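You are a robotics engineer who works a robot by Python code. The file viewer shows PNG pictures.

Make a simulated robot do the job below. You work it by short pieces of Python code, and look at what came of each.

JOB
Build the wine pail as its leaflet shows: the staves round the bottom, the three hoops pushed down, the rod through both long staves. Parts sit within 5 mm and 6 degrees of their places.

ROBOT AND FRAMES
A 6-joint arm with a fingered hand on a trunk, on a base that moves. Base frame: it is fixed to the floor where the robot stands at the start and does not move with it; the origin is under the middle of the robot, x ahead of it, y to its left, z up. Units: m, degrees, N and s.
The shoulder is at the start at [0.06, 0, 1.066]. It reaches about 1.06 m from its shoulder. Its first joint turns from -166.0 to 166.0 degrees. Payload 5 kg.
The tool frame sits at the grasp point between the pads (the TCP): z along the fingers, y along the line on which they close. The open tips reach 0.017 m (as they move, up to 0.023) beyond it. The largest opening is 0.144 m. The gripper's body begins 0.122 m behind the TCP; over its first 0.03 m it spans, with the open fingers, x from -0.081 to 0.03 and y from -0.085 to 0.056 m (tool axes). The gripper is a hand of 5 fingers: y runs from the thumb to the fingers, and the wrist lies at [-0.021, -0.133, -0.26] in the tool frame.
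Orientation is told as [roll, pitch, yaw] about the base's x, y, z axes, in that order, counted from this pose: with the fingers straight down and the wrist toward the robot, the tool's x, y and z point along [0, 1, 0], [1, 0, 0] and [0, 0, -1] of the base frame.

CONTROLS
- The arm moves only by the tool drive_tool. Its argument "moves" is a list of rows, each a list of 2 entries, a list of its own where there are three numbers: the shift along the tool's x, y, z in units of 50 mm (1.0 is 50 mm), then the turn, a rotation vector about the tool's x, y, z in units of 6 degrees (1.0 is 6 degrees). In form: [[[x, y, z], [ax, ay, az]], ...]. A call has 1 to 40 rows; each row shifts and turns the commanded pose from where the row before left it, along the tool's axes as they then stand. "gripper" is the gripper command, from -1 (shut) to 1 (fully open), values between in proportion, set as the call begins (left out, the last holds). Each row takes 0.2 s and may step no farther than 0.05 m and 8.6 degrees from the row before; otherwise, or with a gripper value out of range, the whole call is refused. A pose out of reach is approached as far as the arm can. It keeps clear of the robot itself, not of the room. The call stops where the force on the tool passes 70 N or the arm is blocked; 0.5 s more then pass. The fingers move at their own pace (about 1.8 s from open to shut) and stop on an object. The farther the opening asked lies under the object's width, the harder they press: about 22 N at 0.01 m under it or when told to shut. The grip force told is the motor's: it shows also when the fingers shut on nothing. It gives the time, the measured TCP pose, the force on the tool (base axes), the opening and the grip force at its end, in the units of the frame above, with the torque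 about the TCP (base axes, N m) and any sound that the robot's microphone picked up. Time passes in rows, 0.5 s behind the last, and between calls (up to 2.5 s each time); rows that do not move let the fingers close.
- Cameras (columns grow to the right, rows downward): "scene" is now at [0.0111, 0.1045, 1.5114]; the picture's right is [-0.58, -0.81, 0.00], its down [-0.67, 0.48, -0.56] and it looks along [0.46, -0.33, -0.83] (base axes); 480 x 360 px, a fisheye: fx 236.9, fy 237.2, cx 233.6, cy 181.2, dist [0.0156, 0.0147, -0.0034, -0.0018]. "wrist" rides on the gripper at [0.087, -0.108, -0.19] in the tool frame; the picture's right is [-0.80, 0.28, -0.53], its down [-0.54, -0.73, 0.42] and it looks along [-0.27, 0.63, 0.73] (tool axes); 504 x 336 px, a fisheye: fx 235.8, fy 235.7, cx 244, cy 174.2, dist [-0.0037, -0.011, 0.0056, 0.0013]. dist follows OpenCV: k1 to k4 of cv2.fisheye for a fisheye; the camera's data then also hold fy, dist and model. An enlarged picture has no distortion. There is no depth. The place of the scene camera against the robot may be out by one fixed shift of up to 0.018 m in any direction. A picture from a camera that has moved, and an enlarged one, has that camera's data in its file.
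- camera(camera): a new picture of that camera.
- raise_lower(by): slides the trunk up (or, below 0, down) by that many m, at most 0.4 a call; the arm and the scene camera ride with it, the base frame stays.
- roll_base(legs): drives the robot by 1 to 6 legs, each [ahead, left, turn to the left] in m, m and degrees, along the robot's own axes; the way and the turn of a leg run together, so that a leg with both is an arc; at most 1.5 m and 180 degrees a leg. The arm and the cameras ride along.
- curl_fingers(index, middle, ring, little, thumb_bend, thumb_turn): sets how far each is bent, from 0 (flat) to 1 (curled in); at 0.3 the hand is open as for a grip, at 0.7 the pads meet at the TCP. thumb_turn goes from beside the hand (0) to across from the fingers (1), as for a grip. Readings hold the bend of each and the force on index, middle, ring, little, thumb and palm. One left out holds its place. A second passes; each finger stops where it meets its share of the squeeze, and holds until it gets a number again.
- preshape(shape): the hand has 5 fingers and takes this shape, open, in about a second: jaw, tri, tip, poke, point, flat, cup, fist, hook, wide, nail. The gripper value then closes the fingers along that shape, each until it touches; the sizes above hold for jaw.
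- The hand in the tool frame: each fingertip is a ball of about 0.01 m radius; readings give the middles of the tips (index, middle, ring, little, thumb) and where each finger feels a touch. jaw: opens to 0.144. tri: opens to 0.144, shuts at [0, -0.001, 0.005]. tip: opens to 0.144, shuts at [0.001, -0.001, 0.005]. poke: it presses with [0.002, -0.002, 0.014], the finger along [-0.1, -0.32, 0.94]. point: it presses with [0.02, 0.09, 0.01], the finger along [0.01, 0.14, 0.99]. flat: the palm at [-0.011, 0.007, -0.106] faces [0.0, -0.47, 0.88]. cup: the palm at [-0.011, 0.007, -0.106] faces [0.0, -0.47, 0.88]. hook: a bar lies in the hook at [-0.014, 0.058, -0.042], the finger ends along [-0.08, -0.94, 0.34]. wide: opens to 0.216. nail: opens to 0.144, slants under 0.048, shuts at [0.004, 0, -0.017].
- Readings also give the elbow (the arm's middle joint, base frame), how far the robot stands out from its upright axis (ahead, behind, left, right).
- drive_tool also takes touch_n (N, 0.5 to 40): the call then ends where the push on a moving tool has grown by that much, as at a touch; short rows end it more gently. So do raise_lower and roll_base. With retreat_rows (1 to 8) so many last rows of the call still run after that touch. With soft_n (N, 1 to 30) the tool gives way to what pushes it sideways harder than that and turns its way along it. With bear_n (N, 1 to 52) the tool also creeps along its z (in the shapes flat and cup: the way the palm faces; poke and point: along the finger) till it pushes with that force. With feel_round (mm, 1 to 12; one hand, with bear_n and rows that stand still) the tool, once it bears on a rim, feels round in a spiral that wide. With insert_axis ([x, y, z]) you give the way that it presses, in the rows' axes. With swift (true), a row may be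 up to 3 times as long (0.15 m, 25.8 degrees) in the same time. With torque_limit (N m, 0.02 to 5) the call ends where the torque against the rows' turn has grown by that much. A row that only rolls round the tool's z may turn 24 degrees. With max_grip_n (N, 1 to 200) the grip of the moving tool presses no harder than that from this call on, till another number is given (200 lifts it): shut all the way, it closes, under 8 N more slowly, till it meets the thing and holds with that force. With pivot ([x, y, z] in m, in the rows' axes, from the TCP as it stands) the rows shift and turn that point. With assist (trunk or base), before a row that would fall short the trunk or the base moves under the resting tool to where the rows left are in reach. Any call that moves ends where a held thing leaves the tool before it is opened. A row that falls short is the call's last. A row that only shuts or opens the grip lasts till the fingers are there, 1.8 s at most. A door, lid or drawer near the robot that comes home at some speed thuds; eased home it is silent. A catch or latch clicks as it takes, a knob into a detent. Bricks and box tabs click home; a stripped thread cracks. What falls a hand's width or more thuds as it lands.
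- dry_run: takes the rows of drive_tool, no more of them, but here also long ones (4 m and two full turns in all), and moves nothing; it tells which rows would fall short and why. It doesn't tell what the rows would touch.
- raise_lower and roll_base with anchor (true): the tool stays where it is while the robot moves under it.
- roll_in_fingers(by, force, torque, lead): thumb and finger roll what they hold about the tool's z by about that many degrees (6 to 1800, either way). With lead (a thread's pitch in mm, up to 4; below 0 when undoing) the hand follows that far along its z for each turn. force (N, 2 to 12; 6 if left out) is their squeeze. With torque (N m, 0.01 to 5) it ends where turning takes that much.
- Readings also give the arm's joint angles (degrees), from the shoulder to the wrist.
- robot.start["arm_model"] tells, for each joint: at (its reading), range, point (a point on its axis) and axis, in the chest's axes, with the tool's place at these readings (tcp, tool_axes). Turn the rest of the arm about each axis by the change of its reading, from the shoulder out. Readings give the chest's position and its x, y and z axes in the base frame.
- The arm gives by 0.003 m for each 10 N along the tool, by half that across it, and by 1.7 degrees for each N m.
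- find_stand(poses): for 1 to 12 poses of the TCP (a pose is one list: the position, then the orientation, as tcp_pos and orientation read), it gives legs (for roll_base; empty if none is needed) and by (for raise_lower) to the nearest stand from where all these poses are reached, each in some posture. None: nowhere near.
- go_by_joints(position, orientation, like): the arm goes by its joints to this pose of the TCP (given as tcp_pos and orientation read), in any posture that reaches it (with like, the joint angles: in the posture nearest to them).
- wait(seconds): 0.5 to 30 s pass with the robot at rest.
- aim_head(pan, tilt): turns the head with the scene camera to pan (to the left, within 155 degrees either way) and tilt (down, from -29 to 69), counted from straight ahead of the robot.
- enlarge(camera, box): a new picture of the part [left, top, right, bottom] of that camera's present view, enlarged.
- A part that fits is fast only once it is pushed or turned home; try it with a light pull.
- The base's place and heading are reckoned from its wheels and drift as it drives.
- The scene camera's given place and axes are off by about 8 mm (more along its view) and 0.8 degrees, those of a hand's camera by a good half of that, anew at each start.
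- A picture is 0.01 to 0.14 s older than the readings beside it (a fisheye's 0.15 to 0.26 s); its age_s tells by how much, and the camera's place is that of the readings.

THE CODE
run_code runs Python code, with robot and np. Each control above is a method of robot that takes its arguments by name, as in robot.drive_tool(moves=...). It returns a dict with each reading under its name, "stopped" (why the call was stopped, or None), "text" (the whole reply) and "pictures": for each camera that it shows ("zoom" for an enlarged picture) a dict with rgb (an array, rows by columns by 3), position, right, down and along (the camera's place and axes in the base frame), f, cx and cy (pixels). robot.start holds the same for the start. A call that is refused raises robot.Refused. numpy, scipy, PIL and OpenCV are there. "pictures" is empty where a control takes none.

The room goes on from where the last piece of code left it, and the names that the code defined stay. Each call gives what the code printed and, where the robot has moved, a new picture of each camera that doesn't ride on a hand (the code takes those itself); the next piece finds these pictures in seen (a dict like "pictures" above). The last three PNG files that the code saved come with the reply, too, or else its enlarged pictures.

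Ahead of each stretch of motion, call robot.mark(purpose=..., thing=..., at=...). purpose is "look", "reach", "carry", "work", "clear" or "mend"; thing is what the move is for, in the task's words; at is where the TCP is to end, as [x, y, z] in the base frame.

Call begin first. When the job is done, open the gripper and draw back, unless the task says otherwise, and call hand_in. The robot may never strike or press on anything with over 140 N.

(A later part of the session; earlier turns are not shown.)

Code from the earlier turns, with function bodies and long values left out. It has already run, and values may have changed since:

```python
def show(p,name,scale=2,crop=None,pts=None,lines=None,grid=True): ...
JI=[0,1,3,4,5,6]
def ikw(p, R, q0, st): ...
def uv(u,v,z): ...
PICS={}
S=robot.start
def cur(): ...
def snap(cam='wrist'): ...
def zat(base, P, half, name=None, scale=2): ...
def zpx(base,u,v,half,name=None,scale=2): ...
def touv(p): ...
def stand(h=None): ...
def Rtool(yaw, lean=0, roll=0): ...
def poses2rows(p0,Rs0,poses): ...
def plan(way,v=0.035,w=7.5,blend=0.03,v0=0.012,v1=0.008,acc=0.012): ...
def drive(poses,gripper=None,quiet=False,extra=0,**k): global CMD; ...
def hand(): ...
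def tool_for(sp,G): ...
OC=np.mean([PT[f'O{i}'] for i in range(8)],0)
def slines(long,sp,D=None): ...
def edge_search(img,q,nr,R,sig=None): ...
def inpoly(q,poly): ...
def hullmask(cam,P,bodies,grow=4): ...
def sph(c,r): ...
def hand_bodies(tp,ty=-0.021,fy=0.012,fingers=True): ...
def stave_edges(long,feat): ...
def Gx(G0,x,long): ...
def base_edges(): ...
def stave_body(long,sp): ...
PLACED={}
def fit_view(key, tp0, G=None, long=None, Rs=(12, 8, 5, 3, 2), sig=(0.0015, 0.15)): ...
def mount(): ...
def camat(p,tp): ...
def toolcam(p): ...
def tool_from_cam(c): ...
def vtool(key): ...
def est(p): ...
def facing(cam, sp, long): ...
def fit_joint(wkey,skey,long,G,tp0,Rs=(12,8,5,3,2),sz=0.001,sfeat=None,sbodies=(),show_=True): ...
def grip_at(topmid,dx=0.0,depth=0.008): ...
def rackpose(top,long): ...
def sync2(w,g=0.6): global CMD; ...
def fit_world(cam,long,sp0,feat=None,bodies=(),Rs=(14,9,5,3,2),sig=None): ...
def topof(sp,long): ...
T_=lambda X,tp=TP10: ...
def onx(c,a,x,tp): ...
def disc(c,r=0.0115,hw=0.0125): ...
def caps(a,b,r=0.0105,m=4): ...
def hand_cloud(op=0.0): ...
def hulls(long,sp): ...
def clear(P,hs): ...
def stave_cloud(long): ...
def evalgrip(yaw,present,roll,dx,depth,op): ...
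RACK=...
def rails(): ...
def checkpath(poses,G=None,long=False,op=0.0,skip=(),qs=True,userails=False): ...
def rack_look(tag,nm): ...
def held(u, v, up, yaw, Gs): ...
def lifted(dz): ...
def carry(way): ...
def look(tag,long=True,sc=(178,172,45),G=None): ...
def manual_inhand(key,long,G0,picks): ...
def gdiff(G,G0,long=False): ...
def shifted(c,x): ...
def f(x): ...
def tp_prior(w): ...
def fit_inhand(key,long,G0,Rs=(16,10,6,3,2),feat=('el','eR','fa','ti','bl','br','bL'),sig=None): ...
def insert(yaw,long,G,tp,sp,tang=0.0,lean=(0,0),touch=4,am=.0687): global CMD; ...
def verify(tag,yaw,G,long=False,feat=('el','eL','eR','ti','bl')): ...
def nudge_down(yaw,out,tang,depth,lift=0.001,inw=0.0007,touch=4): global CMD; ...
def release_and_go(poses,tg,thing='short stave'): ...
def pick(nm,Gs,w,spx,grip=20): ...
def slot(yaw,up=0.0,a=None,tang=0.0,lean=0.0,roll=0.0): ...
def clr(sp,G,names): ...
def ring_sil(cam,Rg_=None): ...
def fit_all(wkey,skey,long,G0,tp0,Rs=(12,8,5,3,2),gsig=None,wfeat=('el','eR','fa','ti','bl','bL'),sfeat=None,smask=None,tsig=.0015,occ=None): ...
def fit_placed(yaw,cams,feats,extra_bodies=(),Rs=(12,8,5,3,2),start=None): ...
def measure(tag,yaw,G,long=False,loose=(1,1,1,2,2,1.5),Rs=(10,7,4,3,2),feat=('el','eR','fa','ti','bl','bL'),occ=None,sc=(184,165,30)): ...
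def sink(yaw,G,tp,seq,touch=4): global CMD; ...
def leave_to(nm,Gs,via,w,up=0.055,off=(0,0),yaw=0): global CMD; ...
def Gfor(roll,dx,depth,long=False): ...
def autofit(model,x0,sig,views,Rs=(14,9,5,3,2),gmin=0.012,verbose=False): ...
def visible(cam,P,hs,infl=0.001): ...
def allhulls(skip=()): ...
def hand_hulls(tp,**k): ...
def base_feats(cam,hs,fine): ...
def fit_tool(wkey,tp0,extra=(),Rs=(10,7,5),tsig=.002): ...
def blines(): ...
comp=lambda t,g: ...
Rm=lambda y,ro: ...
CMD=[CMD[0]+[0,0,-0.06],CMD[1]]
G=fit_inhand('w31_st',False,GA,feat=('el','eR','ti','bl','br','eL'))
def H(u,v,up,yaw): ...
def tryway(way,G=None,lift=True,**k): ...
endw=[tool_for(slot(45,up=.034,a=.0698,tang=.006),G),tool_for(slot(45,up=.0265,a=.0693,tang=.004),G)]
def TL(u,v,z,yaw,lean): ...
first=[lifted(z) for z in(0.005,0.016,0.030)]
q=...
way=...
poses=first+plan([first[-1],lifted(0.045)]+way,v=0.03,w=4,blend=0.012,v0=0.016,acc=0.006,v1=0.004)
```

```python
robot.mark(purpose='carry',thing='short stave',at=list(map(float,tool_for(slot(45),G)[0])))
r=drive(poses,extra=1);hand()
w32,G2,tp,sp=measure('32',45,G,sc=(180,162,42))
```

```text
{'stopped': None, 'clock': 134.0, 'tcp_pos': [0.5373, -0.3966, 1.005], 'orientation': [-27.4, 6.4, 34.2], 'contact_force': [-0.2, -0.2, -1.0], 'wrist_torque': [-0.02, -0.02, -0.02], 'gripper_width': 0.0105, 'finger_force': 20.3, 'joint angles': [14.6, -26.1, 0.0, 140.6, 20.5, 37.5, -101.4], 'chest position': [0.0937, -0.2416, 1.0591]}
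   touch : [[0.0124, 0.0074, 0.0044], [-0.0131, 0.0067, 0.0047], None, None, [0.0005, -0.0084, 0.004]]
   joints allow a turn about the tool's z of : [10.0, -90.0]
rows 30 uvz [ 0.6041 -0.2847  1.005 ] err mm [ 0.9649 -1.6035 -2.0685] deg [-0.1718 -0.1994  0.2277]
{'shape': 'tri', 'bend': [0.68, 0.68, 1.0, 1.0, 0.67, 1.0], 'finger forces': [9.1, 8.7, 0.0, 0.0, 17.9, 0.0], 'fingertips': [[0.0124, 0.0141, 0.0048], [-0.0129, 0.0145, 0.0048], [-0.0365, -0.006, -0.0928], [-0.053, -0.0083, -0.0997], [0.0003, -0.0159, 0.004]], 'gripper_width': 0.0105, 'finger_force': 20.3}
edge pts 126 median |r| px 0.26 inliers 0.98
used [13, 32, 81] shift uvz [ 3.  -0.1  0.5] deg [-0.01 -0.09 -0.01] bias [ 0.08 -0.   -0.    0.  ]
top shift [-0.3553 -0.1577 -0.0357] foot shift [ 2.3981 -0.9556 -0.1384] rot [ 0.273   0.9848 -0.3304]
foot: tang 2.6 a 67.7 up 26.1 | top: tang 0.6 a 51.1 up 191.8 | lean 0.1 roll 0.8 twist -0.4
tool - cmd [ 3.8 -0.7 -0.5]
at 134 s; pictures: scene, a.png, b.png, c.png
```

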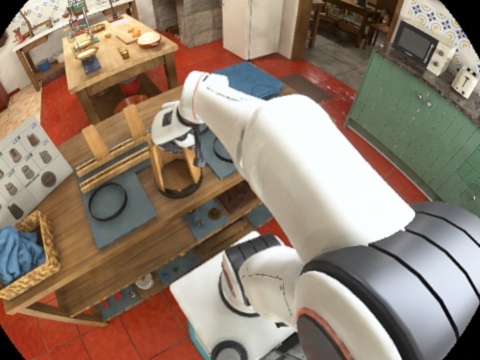

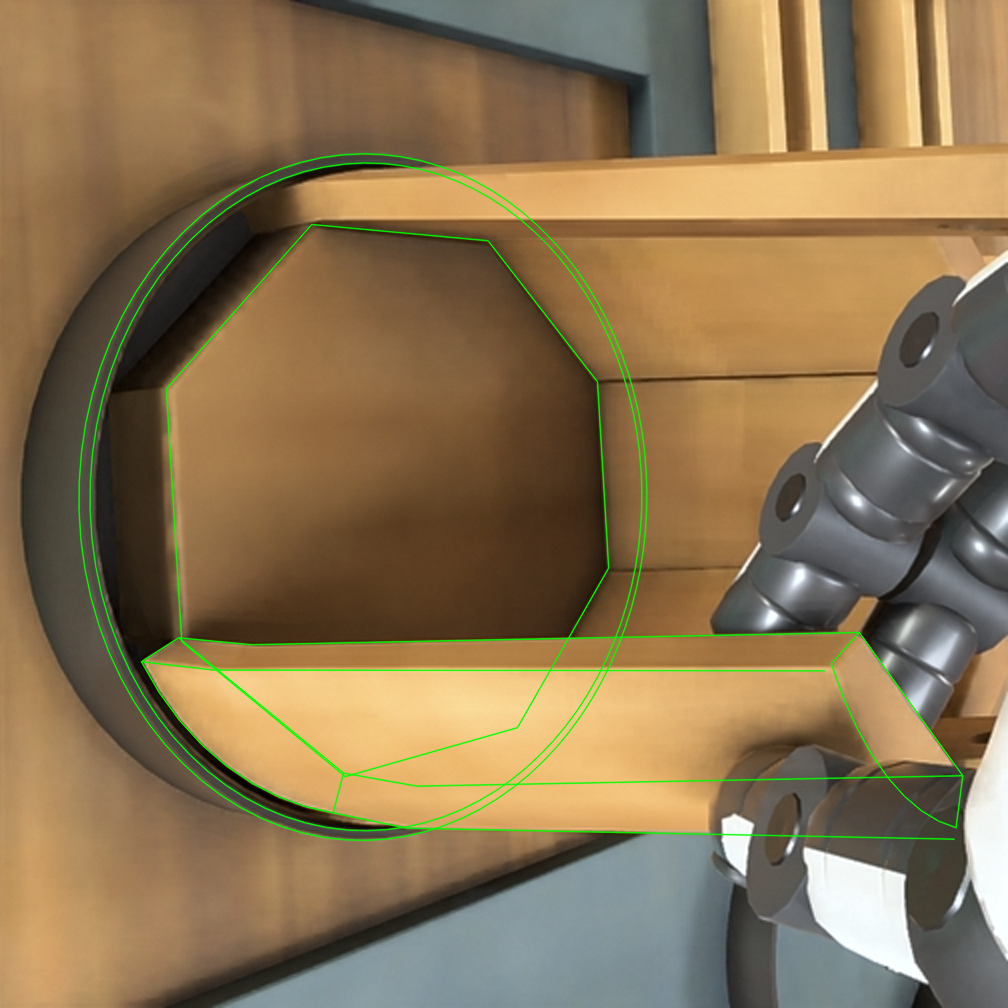

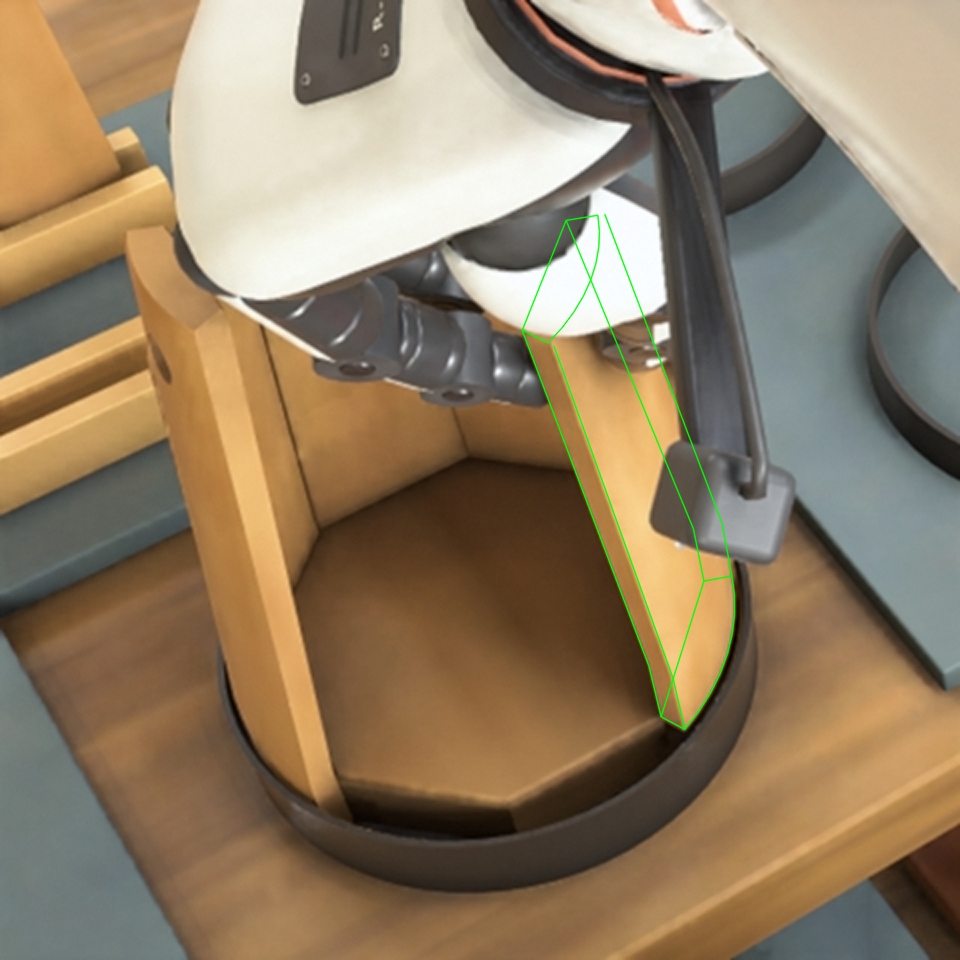

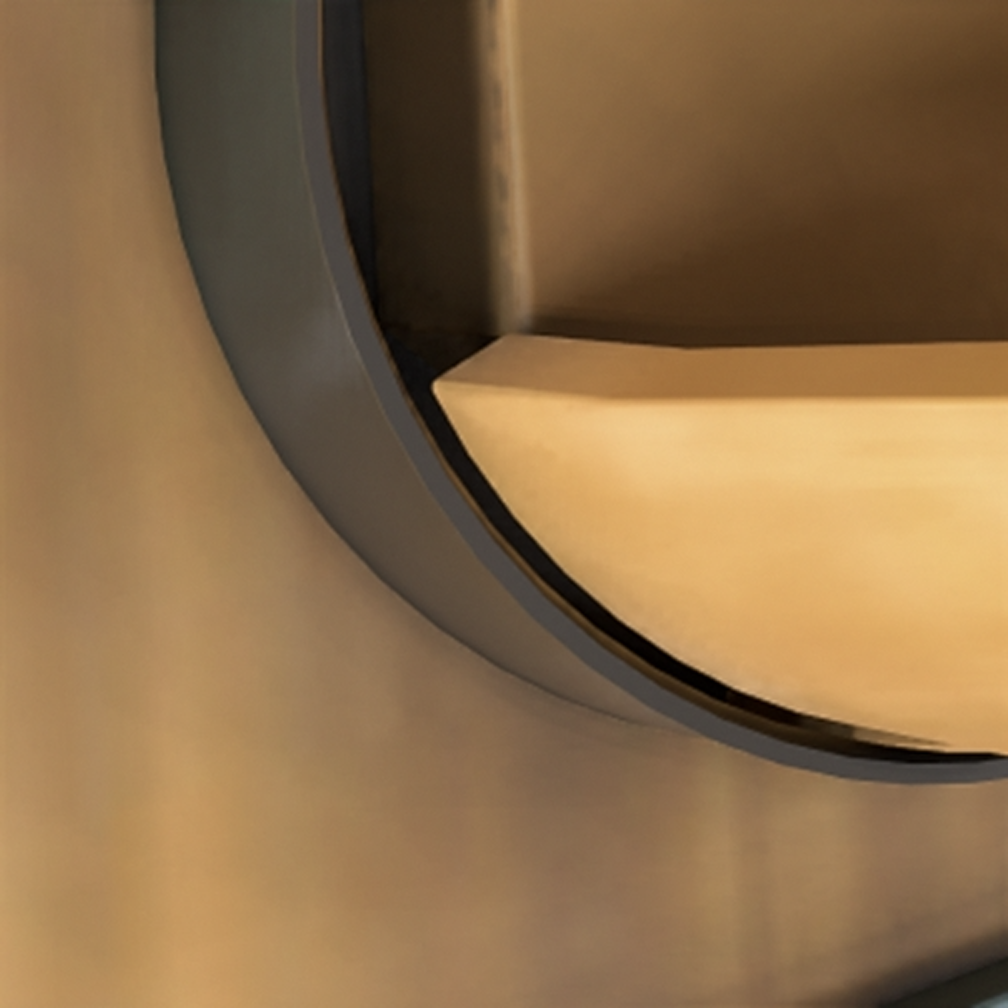

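```python
G=G2
r=sink(45,G,tp,[(.0255,.0687,.0016,0.4,0.2),(.0235,.0690,.0012,0.2,0.2),(.020,.0690,.001,0.1,0.2),(.015,.0689,.0007,0,0.2),(.009,.0686,.0004,0,0.1),(.003,.0684,.0002,0,0),(0,.0683,.0002,0,0),(-.0025,.0683,.0002,0,0)])
w33,G2,tp,sp=measure('33',45,G,sc=(180,162,42),feat=('el','eL','ti','bl'),Rs=(6,4,3,2))
```

```text
{'stopped': "stopped in row 8: the force on the tool changed by as much as was asked; the commanded pose now lies on the row's line, as far along as the tool got", 'clock': 136.5, 'tcp_pos': [0.5375, -0.396, 0.9797], 'orientation': [-28.0, 6.3, 33.5], 'contact_force': [0.2, 0.7, 0.9], 'wrist_torque': [0.0, 0.0, -0.04], 'gripper_width': 0.0105, 'finger_force': 19.9, 'joint angles': [14.3, -24.6, 0.0, 143.6, 25.6, 32.0, -103.9], 'chest position': [0.0936, -0.2415, 1.0591]}
   touch : [[0.0116, 0.007, 0.0052], [-0.0128, 0.0063, 0.0051], None, None, [-0.0007, -0.0077, 0.0042]]
   joints allow a turn about the tool's z of : [0.0, -100.0]
   stopped in row 8 : the force on the tool changed by as much as was asked; the commanded pose now lies on the row's line, as far along as the tool got
rows 8 uvz [ 0.6042 -0.2841  0.9797] err mm [0. 0. 0.] deg [0. 0. 0.]
{'shape': 'tri', 'bend': [0.68, 0.68, 1.0, 1.0, 0.67, 1.0], 'finger forces': [9.3, 9.1, 0.1, 0.1, 18.5, 0.0], 'fingertips': [[0.0124, 0.0141, 0.0048], [-0.0129, 0.0145, 0.0048], [-0.0365, -0.006, -0.0928], [-0.053, -0.0083, -0.0997], [0.0003, -0.0159, 0.004]], 'gripper_width': 0.0105, 'finger_force': 19.9}
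edge pts 117 median |r| px 0.30 inliers 0.95
used [16, 34, 67] shift uvz [1.5 0.3 0.5] deg [ 0.01 -0.04 -0.  ] bias [ 0.17 -0.    0.    0.  ]
top shift [-0.0553 -0.0165 -0.0665] foot shift [-1.1786 -0.4987 -0.1181] rot [ 0.1629 -0.4996  1.1236]
foot: tang 0.2 a 68.7 up -0.3 | top: tang 0.9 a 51.8 up 165.5 | lean 0.2 roll -0.4 twist 1.2
tool - cmd [ 1.7 -0.2  0.3]
at 136 s; pictures: scene, a.png, b.png, c.png
```

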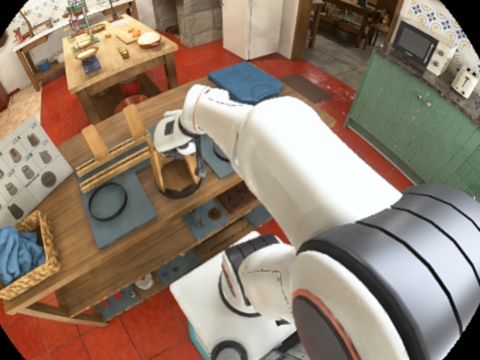

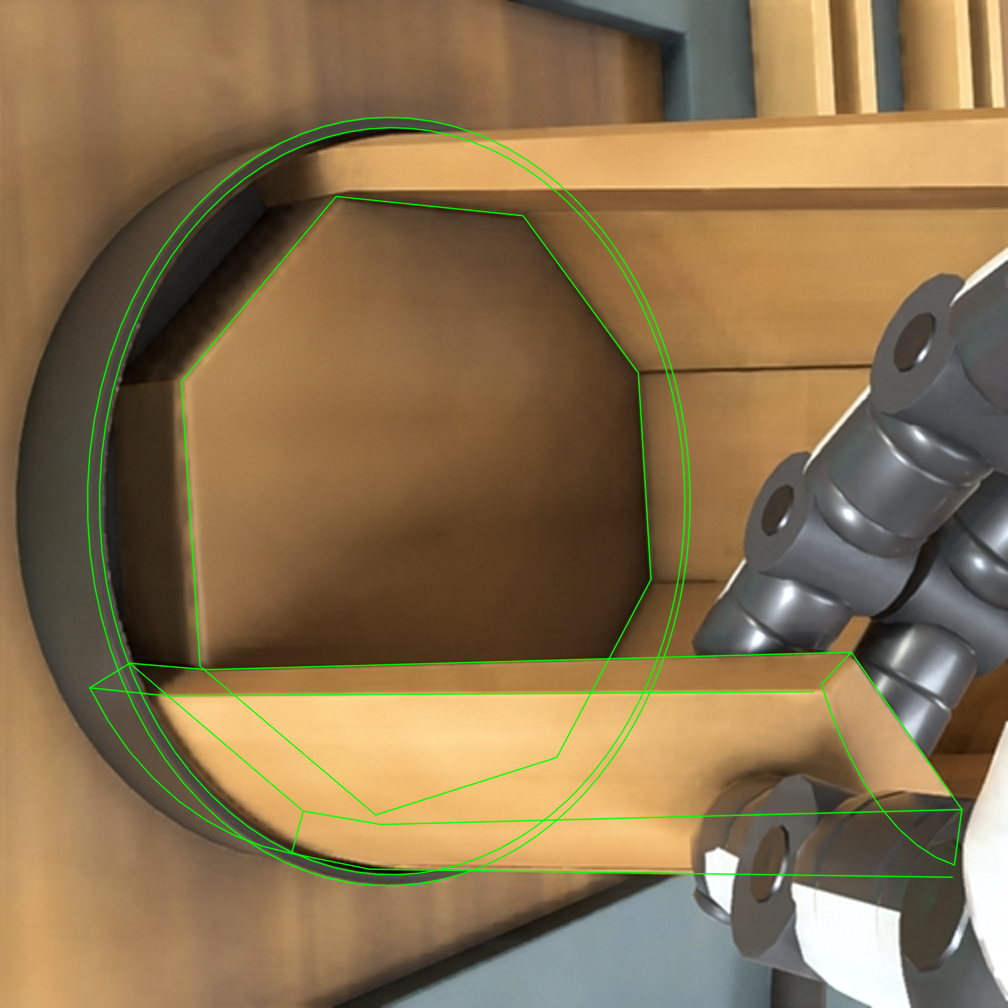

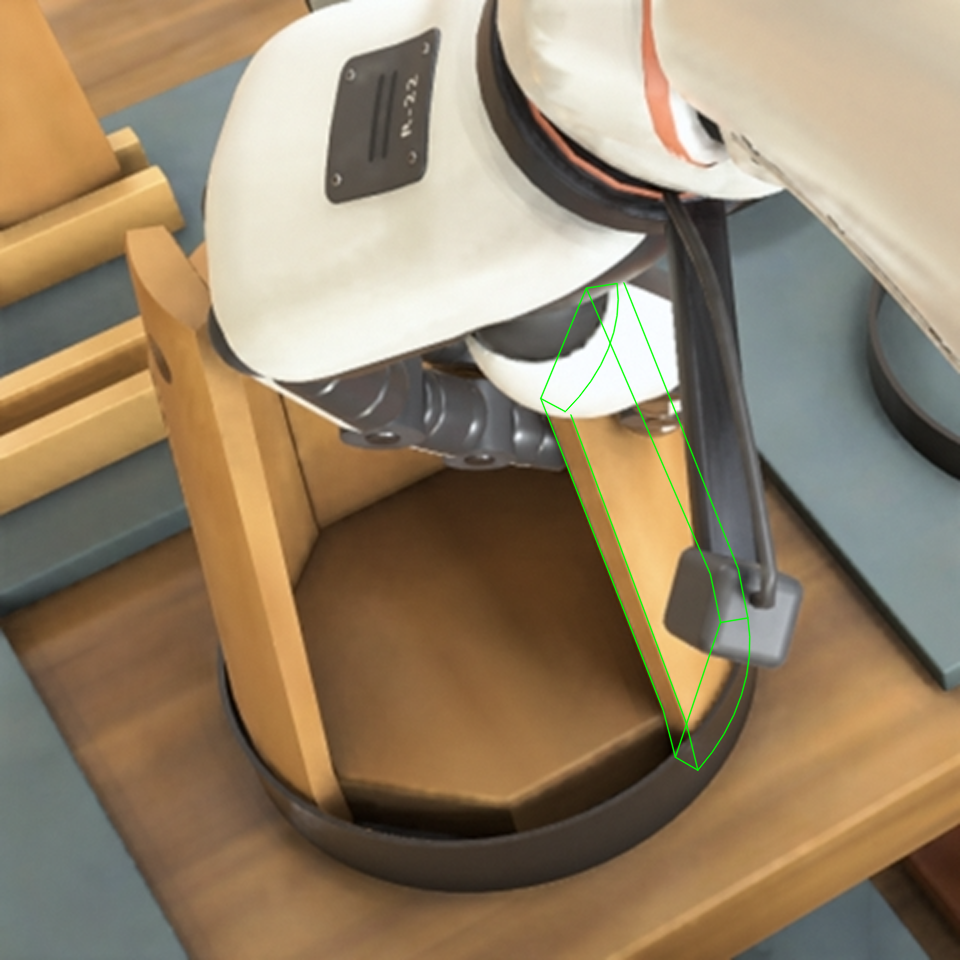

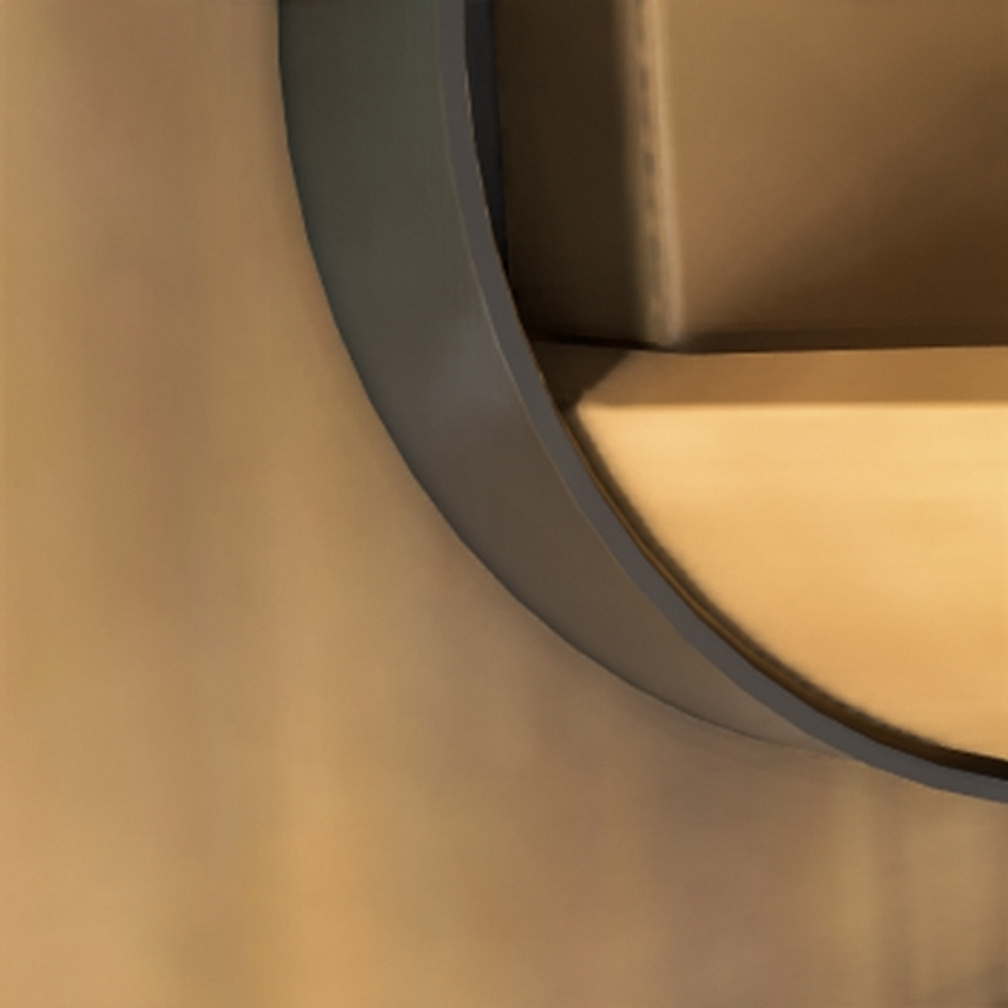

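```python
PLACED[45]=(False,slot(45,tang=0.0002,a=0.0685,lean=0.1,roll=-0.2))
for ro,dx in [(0,-.002),(0,-.004),(5,-.003),(10,-.004),(-5,-.002),(-5,0)]:
    Gs=Gfor(ro,dx,.013)
    print(ro,dx,[clr(slot(-45,up=u_,a=.0688,lean=l_,roll=r_,tang=t_),Gs,[-90]) for u_,l_,r_,t_ in[(.0265,0,0,-.003),(.015,0,0,-.001),(0,0,0,0)]])
```

```text
0 -0.002 [{'idx': 1.9, 'mid': 23.7, 'ring': 40.2, 'held': 3.3}, {'idx': 1.9, 'mid': 21.9, 'ring': 38.4, 'held': 1.5}, {'idx': 3.1, 'mid': 22.2, 'ring': 38.7, 'held': 0.7}]
0 -0.004 [{'idx': 3.3, 'mid': 25.6, 'ring': 42.1, 'held': 3.3}, {'idx': 3.3, 'mid': 23.8, 'ring': 40.2, 'held': 1.5}, {'idx': 4.5, 'mid': 23.6, 'ring': 40.2, 'held': 0.7}]
5 -0.003 [{'idx': 1.8, 'mid': 25.1, 'ring': 36.6, 'held': 3.3}, {'idx': 1.8, 'mid': 23.2, 'ring': 35.7, 'held': 1.5}, {'idx': 3.0, 'mid': 23.2, 'ring': 36.3, 'held': 0.7}]
10 -0.004 [{'idx': 1.8, 'mid': 25.2, 'ring': 32.9, 'held': 3.3}, {'idx': 1.8, 'mid': 24.5, 'ring': 32.9, 'held': 1.5}, {'idx': 3.0, 'mid': 24.2, 'ring': 33.2, 'held': 0.7}]
-5 -0.002 [{'idx': 2.9, 'mid': 23.3, 'ring': 44.2, 'held': 3.3}, {'idx': 2.9, 'mid': 21.5, 'ring': 42.4, 'held': 1.5}, {'idx': 4.1, 'mid': 21.9, 'ring': 42.3, 'held': 0.7}]
-5 0 [{'idx': 1.5, 'mid': 21.5, 'ring': 42.4, 'held': 3.3}, {'idx': 1.5, 'mid': 19.7, 'ring': 40.6, 'held': 1.5}, {'idx': 2.3, 'mid': 20.5, 'ring': 40.4, 'held': 0.7}]
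at 136 s; pictures: none, as the robot has not moved
```

```python
GB=Gfor(0,-.003,.013)
CMD=[*est(w33)];p0,R0_=CMD;Rh=Rtool(45)
tg=tool_for(rackpose(RACK['B2'],False),GB);ax=Rtool(0,7)[:,2]
d=Rh[:,0]*0.006
way=[(p0+d*.7+[0,0,0.014],R0_),(p0+d*1.3+[0,0,0.035],R0_),(p0+d*2.5+Rh[:,1]*.004+[0,0,0.075],Rtool(45,10,28)),(uv(.68,-.225,1.085),Rtool(30,9,22)),(uv(.88,-.07,1.07),Rtool(3,7,3)),(tg[0]-ax*0.06,tg[1]),(tg[0]-ax*0.036,tg[1])]
poses=plan([tuple(CMD)]+way,blend=0.014,v0=0.007,acc=0.008,w=5)
checkpath(poses,op=0.014)
print(robot.dry_run(moves=poses2rows(CMD[0],CMD[1],poses))['text'].split('\n')[0][:200])
for i,t in enumerate(poses[:9]):
    Hc=hand_cloud(0.014);print(i,touv(t[0]),[min((round(float(clear(t[0]+P@t[1].T,hulls(*PLACED[k])))*1000,1),n) for n,P in Hc.items()) for k in (-90,90,45)])
```

```text
20 rows; clear mm {('hand', 'B2'): (14.1, 19), ('hand', -90): (9.5, 2), ('hand', 90): (6.0, 0), ('hand', 45): (5.4, 2)}
q min [ -15.  -29.   56.  -27.   33. -102.    0.] max [ 14.  39. 143.  24.  67.   1.   0.] step [ 4.  6.  7. 10.  5. 13.  0.] min|j6| 33.0
every row is in reach
0 [ 0.6033 -0.2836  0.9858] [(11.8, 'mid'), (6.2, 'ring'), (7.9, 'mid')]
1 [ 0.601  -0.2813  0.9995] [(11.5, 'mid'), (11.2, 'mid'), (6.4, 'idx')]
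2 [ 0.5988 -0.2781  1.0208] [(9.8, 'mid'), (11.4, 'mid'), (8.9, 'idx')]
3 [ 0.5987 -0.2718  1.0491] [(19.5, 'idx'), (13.5, 'mid'), (32.2, 'idx')]
4 [ 0.62   -0.2585  1.063 ] [(10.1, 'idx'), (22.7, 'mid'), (46.2, 'idx')]
5 [ 0.643  -0.2457  1.0714] [(12.6, 'idx'), (24.6, 'th'), (57.9, 'idx')]
6 [ 0.666  -0.2329  1.0798] [(15.9, 'idx'), (33.2, 'th'), (77.6, 'idx')]
7 [ 0.6906 -0.2168  1.0842] [(24.4, 'idx'), (41.6, 'th'), (83.6, 'th')]
8 [ 0.7166 -0.1967  1.0823] [(33.1, 'th'), (58.7, 'th'), (85.0, 'th')]
at 136 s; pictures: scene
```

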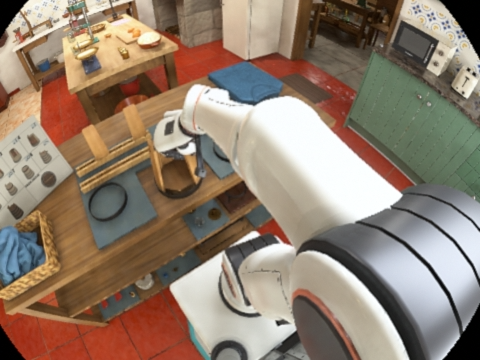

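```python
release_and_go(poses,tg)
w,spx=rack_look('34','B2')
s_=snap('scene');PICS['s34']=s_;PICS['s34_p']=zpx(s_,178,162,45,'b.png')
```

```text
[0.2, -0.6, 0.4] [0.0, 0.1, 0.0, 0.0, 0.0, 0.1] 0.0388
{'stopped': None, 'clock': 143.7, 'tcp_pos': [0.9162, -0.2142, 1.0246], 'orientation': [0.0, 7.1, -11.1], 'contact_force': [0.2, 0.3, -0.3], 'wrist_torque': [-0.01, -0.02, -0.03], 'gripper_width': 0.0388, 'finger_force': 0.0, 'joint angles': [-14.8, 38.1, 0.0, 59.3, -25.7, 62.9, 0.6], 'chest position': [0.0949, -0.242, 1.0595]}
   joints allow a turn about the tool's z of : [50.0, -60.0]
rows 21 uvz [ 0.9404 -0.0322  1.0246] err mm [-2.5656 -0.1679  1.6621] deg [0.0193 0.0981 0.1   ]
edge pts 69 median |r| px 0.22 inliers 0.91
B2 top [ 0.9451 -0.0285  0.9995] was [ 0.945  -0.0285  0.9995] rot [ 0.8124 -0.1103  0.3434]
at 144 s; pictures: scene, a.png, b.png
```

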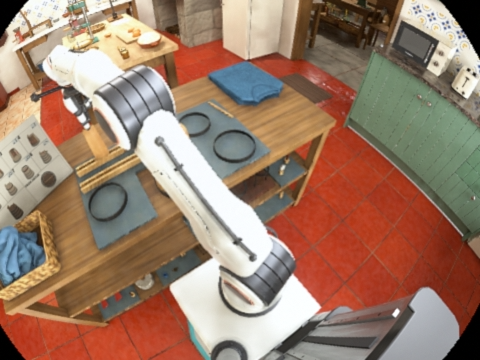

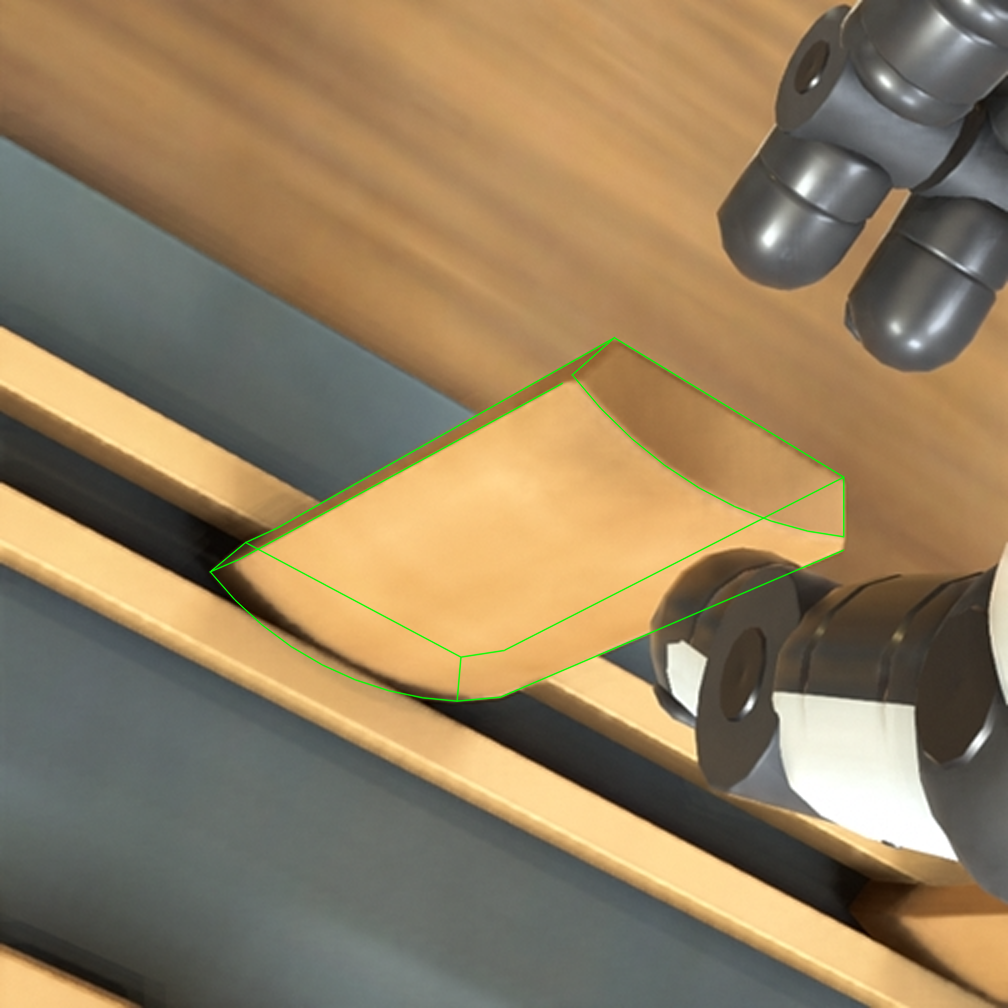

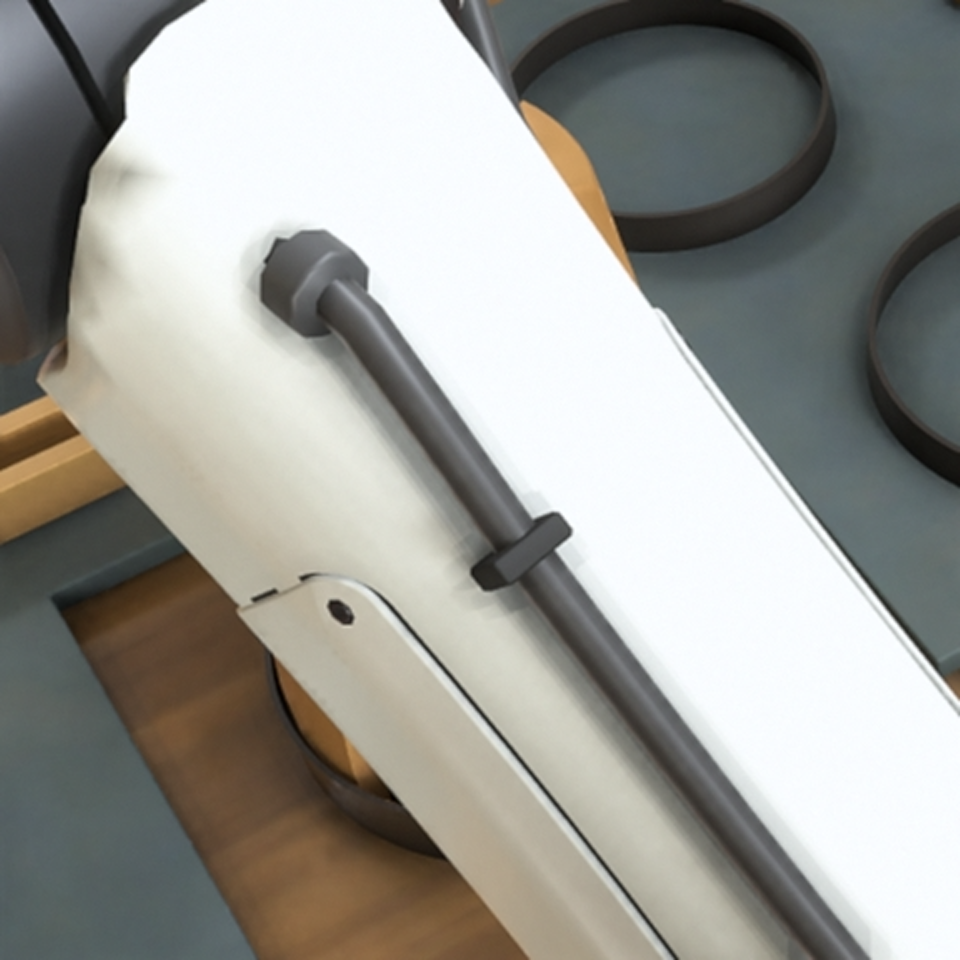

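```python
pick('B2',GB,w,spx)
wg=snap();PICS['w35']=wg;PICS['w35_st']=zat(wg,cur()[0]+[0,0,-0.045],70)
G=fit_inhand('w35_st',False,GB,feat=('el','eR','ti','bl','br','eL'));gdiff(G,GB,False)
show(toolcam(PICS['w35_st']),'a.png',lines=slines(False,G))
PICS['s35']=snap('scene');PICS['s35_h1']=zpx(PICS['s35'],108,202,30)
sync2(wg)
endw=[tool_for(slot(-45,up=.045,a=.095,tang=-.004),G),tool_for(slot(-45,up=.037,a=.071,tang=-.0055),G),tool_for(slot(-45,up=.0265,a=.0693,tang=-.004),G)]
way=[H(.80,-.06,.055,-10),H(.62,-.115,.052,-40)]+endw
first=[lifted(z) for z in(0.005,0.016,0.030)]
poses=first+plan([first[-1],lifted(0.045)]+way,v=0.032,w=5,blend=0.02,v0=0.016,acc=0.006,v1=0.004)
checkpath(poses,G)
print(robot.dry_run(moves=poses2rows(CMD[0],CMD[1],poses))['text'].split('\n')[0][:200])
print([touv(comp(t,G)[0]) for t in poses[2:7]])
```

```text
{'stopped': None, 'clock': 147.1, 'tcp_pos': [0.9136, -0.212, 0.9877], 'orientation': [0.0, 7.1, -11.1], 'contact_force': [0.1, -1.1, -0.1], 'wrist_torque': [-0.01, -0.04, 0.07], 'gripper_width': 0.0107, 'finger_force': 19.8, 'joint angles': [-14.9, 38.2, 0.0, 64.0, -24.7, 57.1, 3.6], 'chest position': [0.095, -0.242, 1.0595]}
   mean force : [0.17, 0.11, -0.03]
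   touch : [[0.0118, 0.0059, 0.0052], [-0.0129, 0.0049, 0.0053], None, None, [0.001, -0.0091, 0.0031]]
   joints allow a turn about the tool's z of : [50.0, -60.0]
rows 2 uvz [ 0.9374 -0.0305  0.9877] err mm [-0.8935  1.1802  0.4938] deg [0.0193 0.0981 0.1   ]
{'shape': 'tri', 'bend': [0.68, 0.69, 0.97, 0.98, 0.66, 1.0], 'finger forces': [8.1, 8.4, 0.0, 0.1, 16.3, 0.1], 'fingertips': [[0.0123, 0.0129, 0.0045], [-0.0137, 0.0134, 0.0049], [-0.035, -0.0105, -0.0831], [-0.0505, -0.0104, -0.092], [0.0005, -0.0177, 0.0049]], 'gripper_width': 0.0107, 'finger_force': 19.8}
edge pts 76 median |r| px 0.13 inliers 0.95
top shift [ 0.2021 -0.6154  0.0696] foot shift [-0.2427 -2.3091 -0.1052] rot [ 0.585  -0.2041  0.489 ]
21 rows; clear mm {('hand', -90): (-1.8, 17), ('hand', 90): (11.9, 20), ('hand', 45): (17.8, 19), ('held', -90): (4.5, 20)}
q min [-25. -20.  61. -51.  53.   2.   0.] max [-12.  38. 131. -25.  69.  59.   0.] step [3. 5. 8. 4. 4. 7. 0.] min|j6| 53.0
every row is in reach
[array([ 0.9262, -0.0281,  0.8644]), array([ 0.9199, -0.0294,  0.8761]), array([ 0.8997, -0.0335,  0.8798]), array([ 0.8732, -0.0389,  0.8801]), array([ 0.843 , -0.0451,  0.8805])]
at 147 s; pictures: scene, a.png
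```

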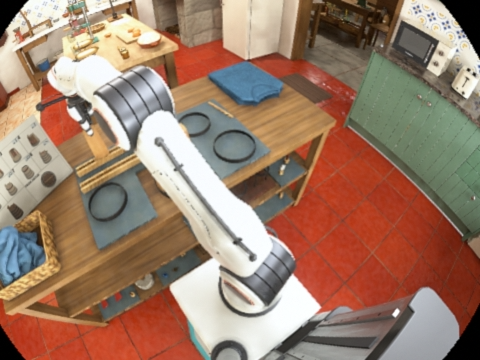

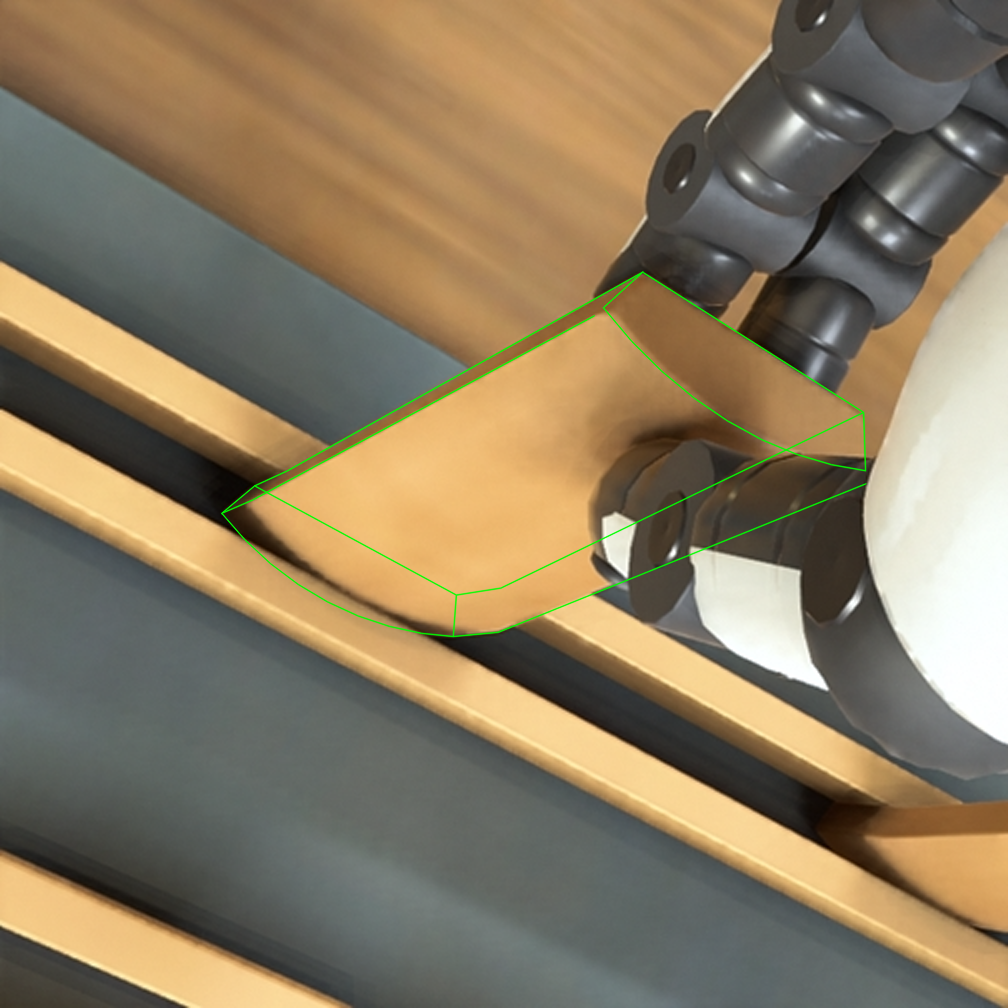

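```python
endw=[tool_for(slot(-45,up=.046,a=.115,tang=-.010),G),tool_for(slot(-45,up=.042,a=.088,tang=-.016),G),tool_for(slot(-45,up=.036,a=.0705,tang=-.008),G),tool_for(slot(-45,up=.0265,a=.0693,tang=-.0045),G)]
way=[H(.80,-.055,.055,-10),H(.62,-.105,.052,-40)]+endw
poses=first+plan([first[-1],lifted(0.045)]+way,v=0.032,w=5,blend=0.015,v0=0.016,acc=0.005,v1=0.004)
checkpath(poses,G)
for i,t in enumerate(poses[-9:]):
    Hc=hand_cloud(0);print(i,touv(t[0]),[min((round(float(clear(t[0]+P@t[1].T,hulls(*PLACED[k])))*1000,1),n) for n,P in Hc.items()) for k in (-90,45)])
```

```text
23 rows; clear mm {('hand', -90): (3.0, 22), ('hand', 90): (11.0, 21), ('hand', 45): (16.8, 21), ('held', -90): (4.9, 22)}
q min [-27. -23.  61. -52.  54.   2.   0.] max [-12.  38. 133. -25.  71.  61.   0.] step [4. 5. 8. 4. 4. 7. 0.] min|j6| 54.0
0 [ 0.6275 -0.1001  1.0321] [(29.2, 'ring'), (84.2, 'ring')]
1 [ 0.6048 -0.119   1.0307] [(16.8, 'mid'), (76.5, 'ring')]
2 [ 0.5897 -0.1454  1.0286] [(7.6, 'mid'), (60.2, 'mid')]
3 [ 0.576  -0.1694  1.0268] [(10.7, 'idx'), (48.0, 'mid')]
4 [ 0.5755 -0.1912  1.0242] [(11.7, 'idx'), (33.6, 'mid')]
5 [ 0.5871 -0.2045  1.0207] [(7.8, 'idx'), (25.5, 'mid')]
6 [ 0.598  -0.2096  1.0155] [(5.1, 'idx'), (20.2, 'mid')]
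7 [ 0.604  -0.2106  1.0099] [(3.2, 'idx'), (16.8, 'mid')]
8 [ 0.6052 -0.21    1.0063] [(3.0, 'idx'), (18.2, 'mid')]
at 147 s; pictures: none, as the robot has not moved
```

```python
endw=[tool_for(slot(-45,up=.046,a=.118,tang=-.010),G),tool_for(slot(-45,up=.042,a=.088,tang=-.017),G),tool_for(slot(-45,up=.036,a=.0705,tang=-.009),G),tool_for(slot(-45,up=.0275,a=.0693,tang=-.0058),G)]
way=[H(.80,-.055,.055,-10),H(.62,-.10,.052,-40)]+endw
poses=first+plan([first[-1],lifted(0.045)]+way,v=0.032,w=5,blend=0.015,v0=0.016,acc=0.005,v1=0.004)
checkpath(poses,G)
robot.mark(purpose='carry',thing='short stave',at=list(map(float,tool_for(slot(-45),G)[0])))
r=drive(poses,extra=1);hand()
w36,G2,tp,sp=measure('36',-45,G,sc=(178,165,42),occ=[-90])
```

```text
23 rows; clear mm {('hand', -90): (3.8, 22), ('hand', 90): (9.9, 21), ('hand', 45): (15.7, 21), ('held', -90): (6.1, 22)}
q min [-28. -23.  61. -52.  54.   2.   0.] max [-12.  38. 133. -25.  71.  61.   0.] step [4. 5. 8. 4. 4. 7. 0.] min|j6| 54.0
{'stopped': None, 'clock': 152.8, 'tcp_pos': [0.5512, -0.3227, 1.0073], 'orientation': [0.3, 6.3, -55.8], 'contact_force': [-0.2, -0.9, -0.5], 'wrist_torque': [-0.03, -0.01, -0.03], 'gripper_width': 0.0092, 'finger_force': 20.5, 'joint angles': [-12.1, -17.7, 0.0, 131.1, -48.7, 61.9, 56.6], 'chest position': [0.0935, -0.2416, 1.0595]}
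   touch : [[0.0126, 0.0062, 0.0057], [-0.0129, 0.0048, 0.0047], None, None, [0.0007, -0.0089, 0.0043]]
   joints allow a turn about the tool's z of : [180.0, -30.0]
rows 24 uvz [ 0.6034 -0.2095  1.0073] err mm [-0.6125  1.593  -0.0491] deg [-0.0403 -0.144   0.1266]
{'shape': 'tri', 'bend': [0.68, 0.69, 1.0, 1.0, 0.66, 1.0], 'finger forces': [9.5, 8.3, 0.0, 0.1, 17.7, 0.0], 'fingertips': [[0.0121, 0.0129, 0.0058], [-0.0137, 0.0134, 0.0049], [-0.035, -0.0063, -0.0928], [-0.0518, -0.0083, -0.1], [0.0005, -0.0177, 0.0049]], 'gripper_width': 0.0092, 'finger_force': 20.5}
edge pts 95 median |r| px 0.25 inliers 0.99
used [0, 23, 72] shift uvz [0.8 0.  0.1] deg [-0.01 -0.02  0.01] bias [-0.  0.  0. -0.]
top shift [ 0.064   0.6891 -0.0455] foot shift [-2.2017 -0.7216 -0.2048] rot [ 0.4808 -0.8858  1.0051]
foot: tang -6.9 a 69.2 up 28.0 | top: tang -4.8 a 52.0 up 193.7 | lean 0.4 roll -0.8 twist 0.9
tool - cmd [1.  0.3 0.3]
at 153 s; pictures: scene, a.png, b.png, c.png
```

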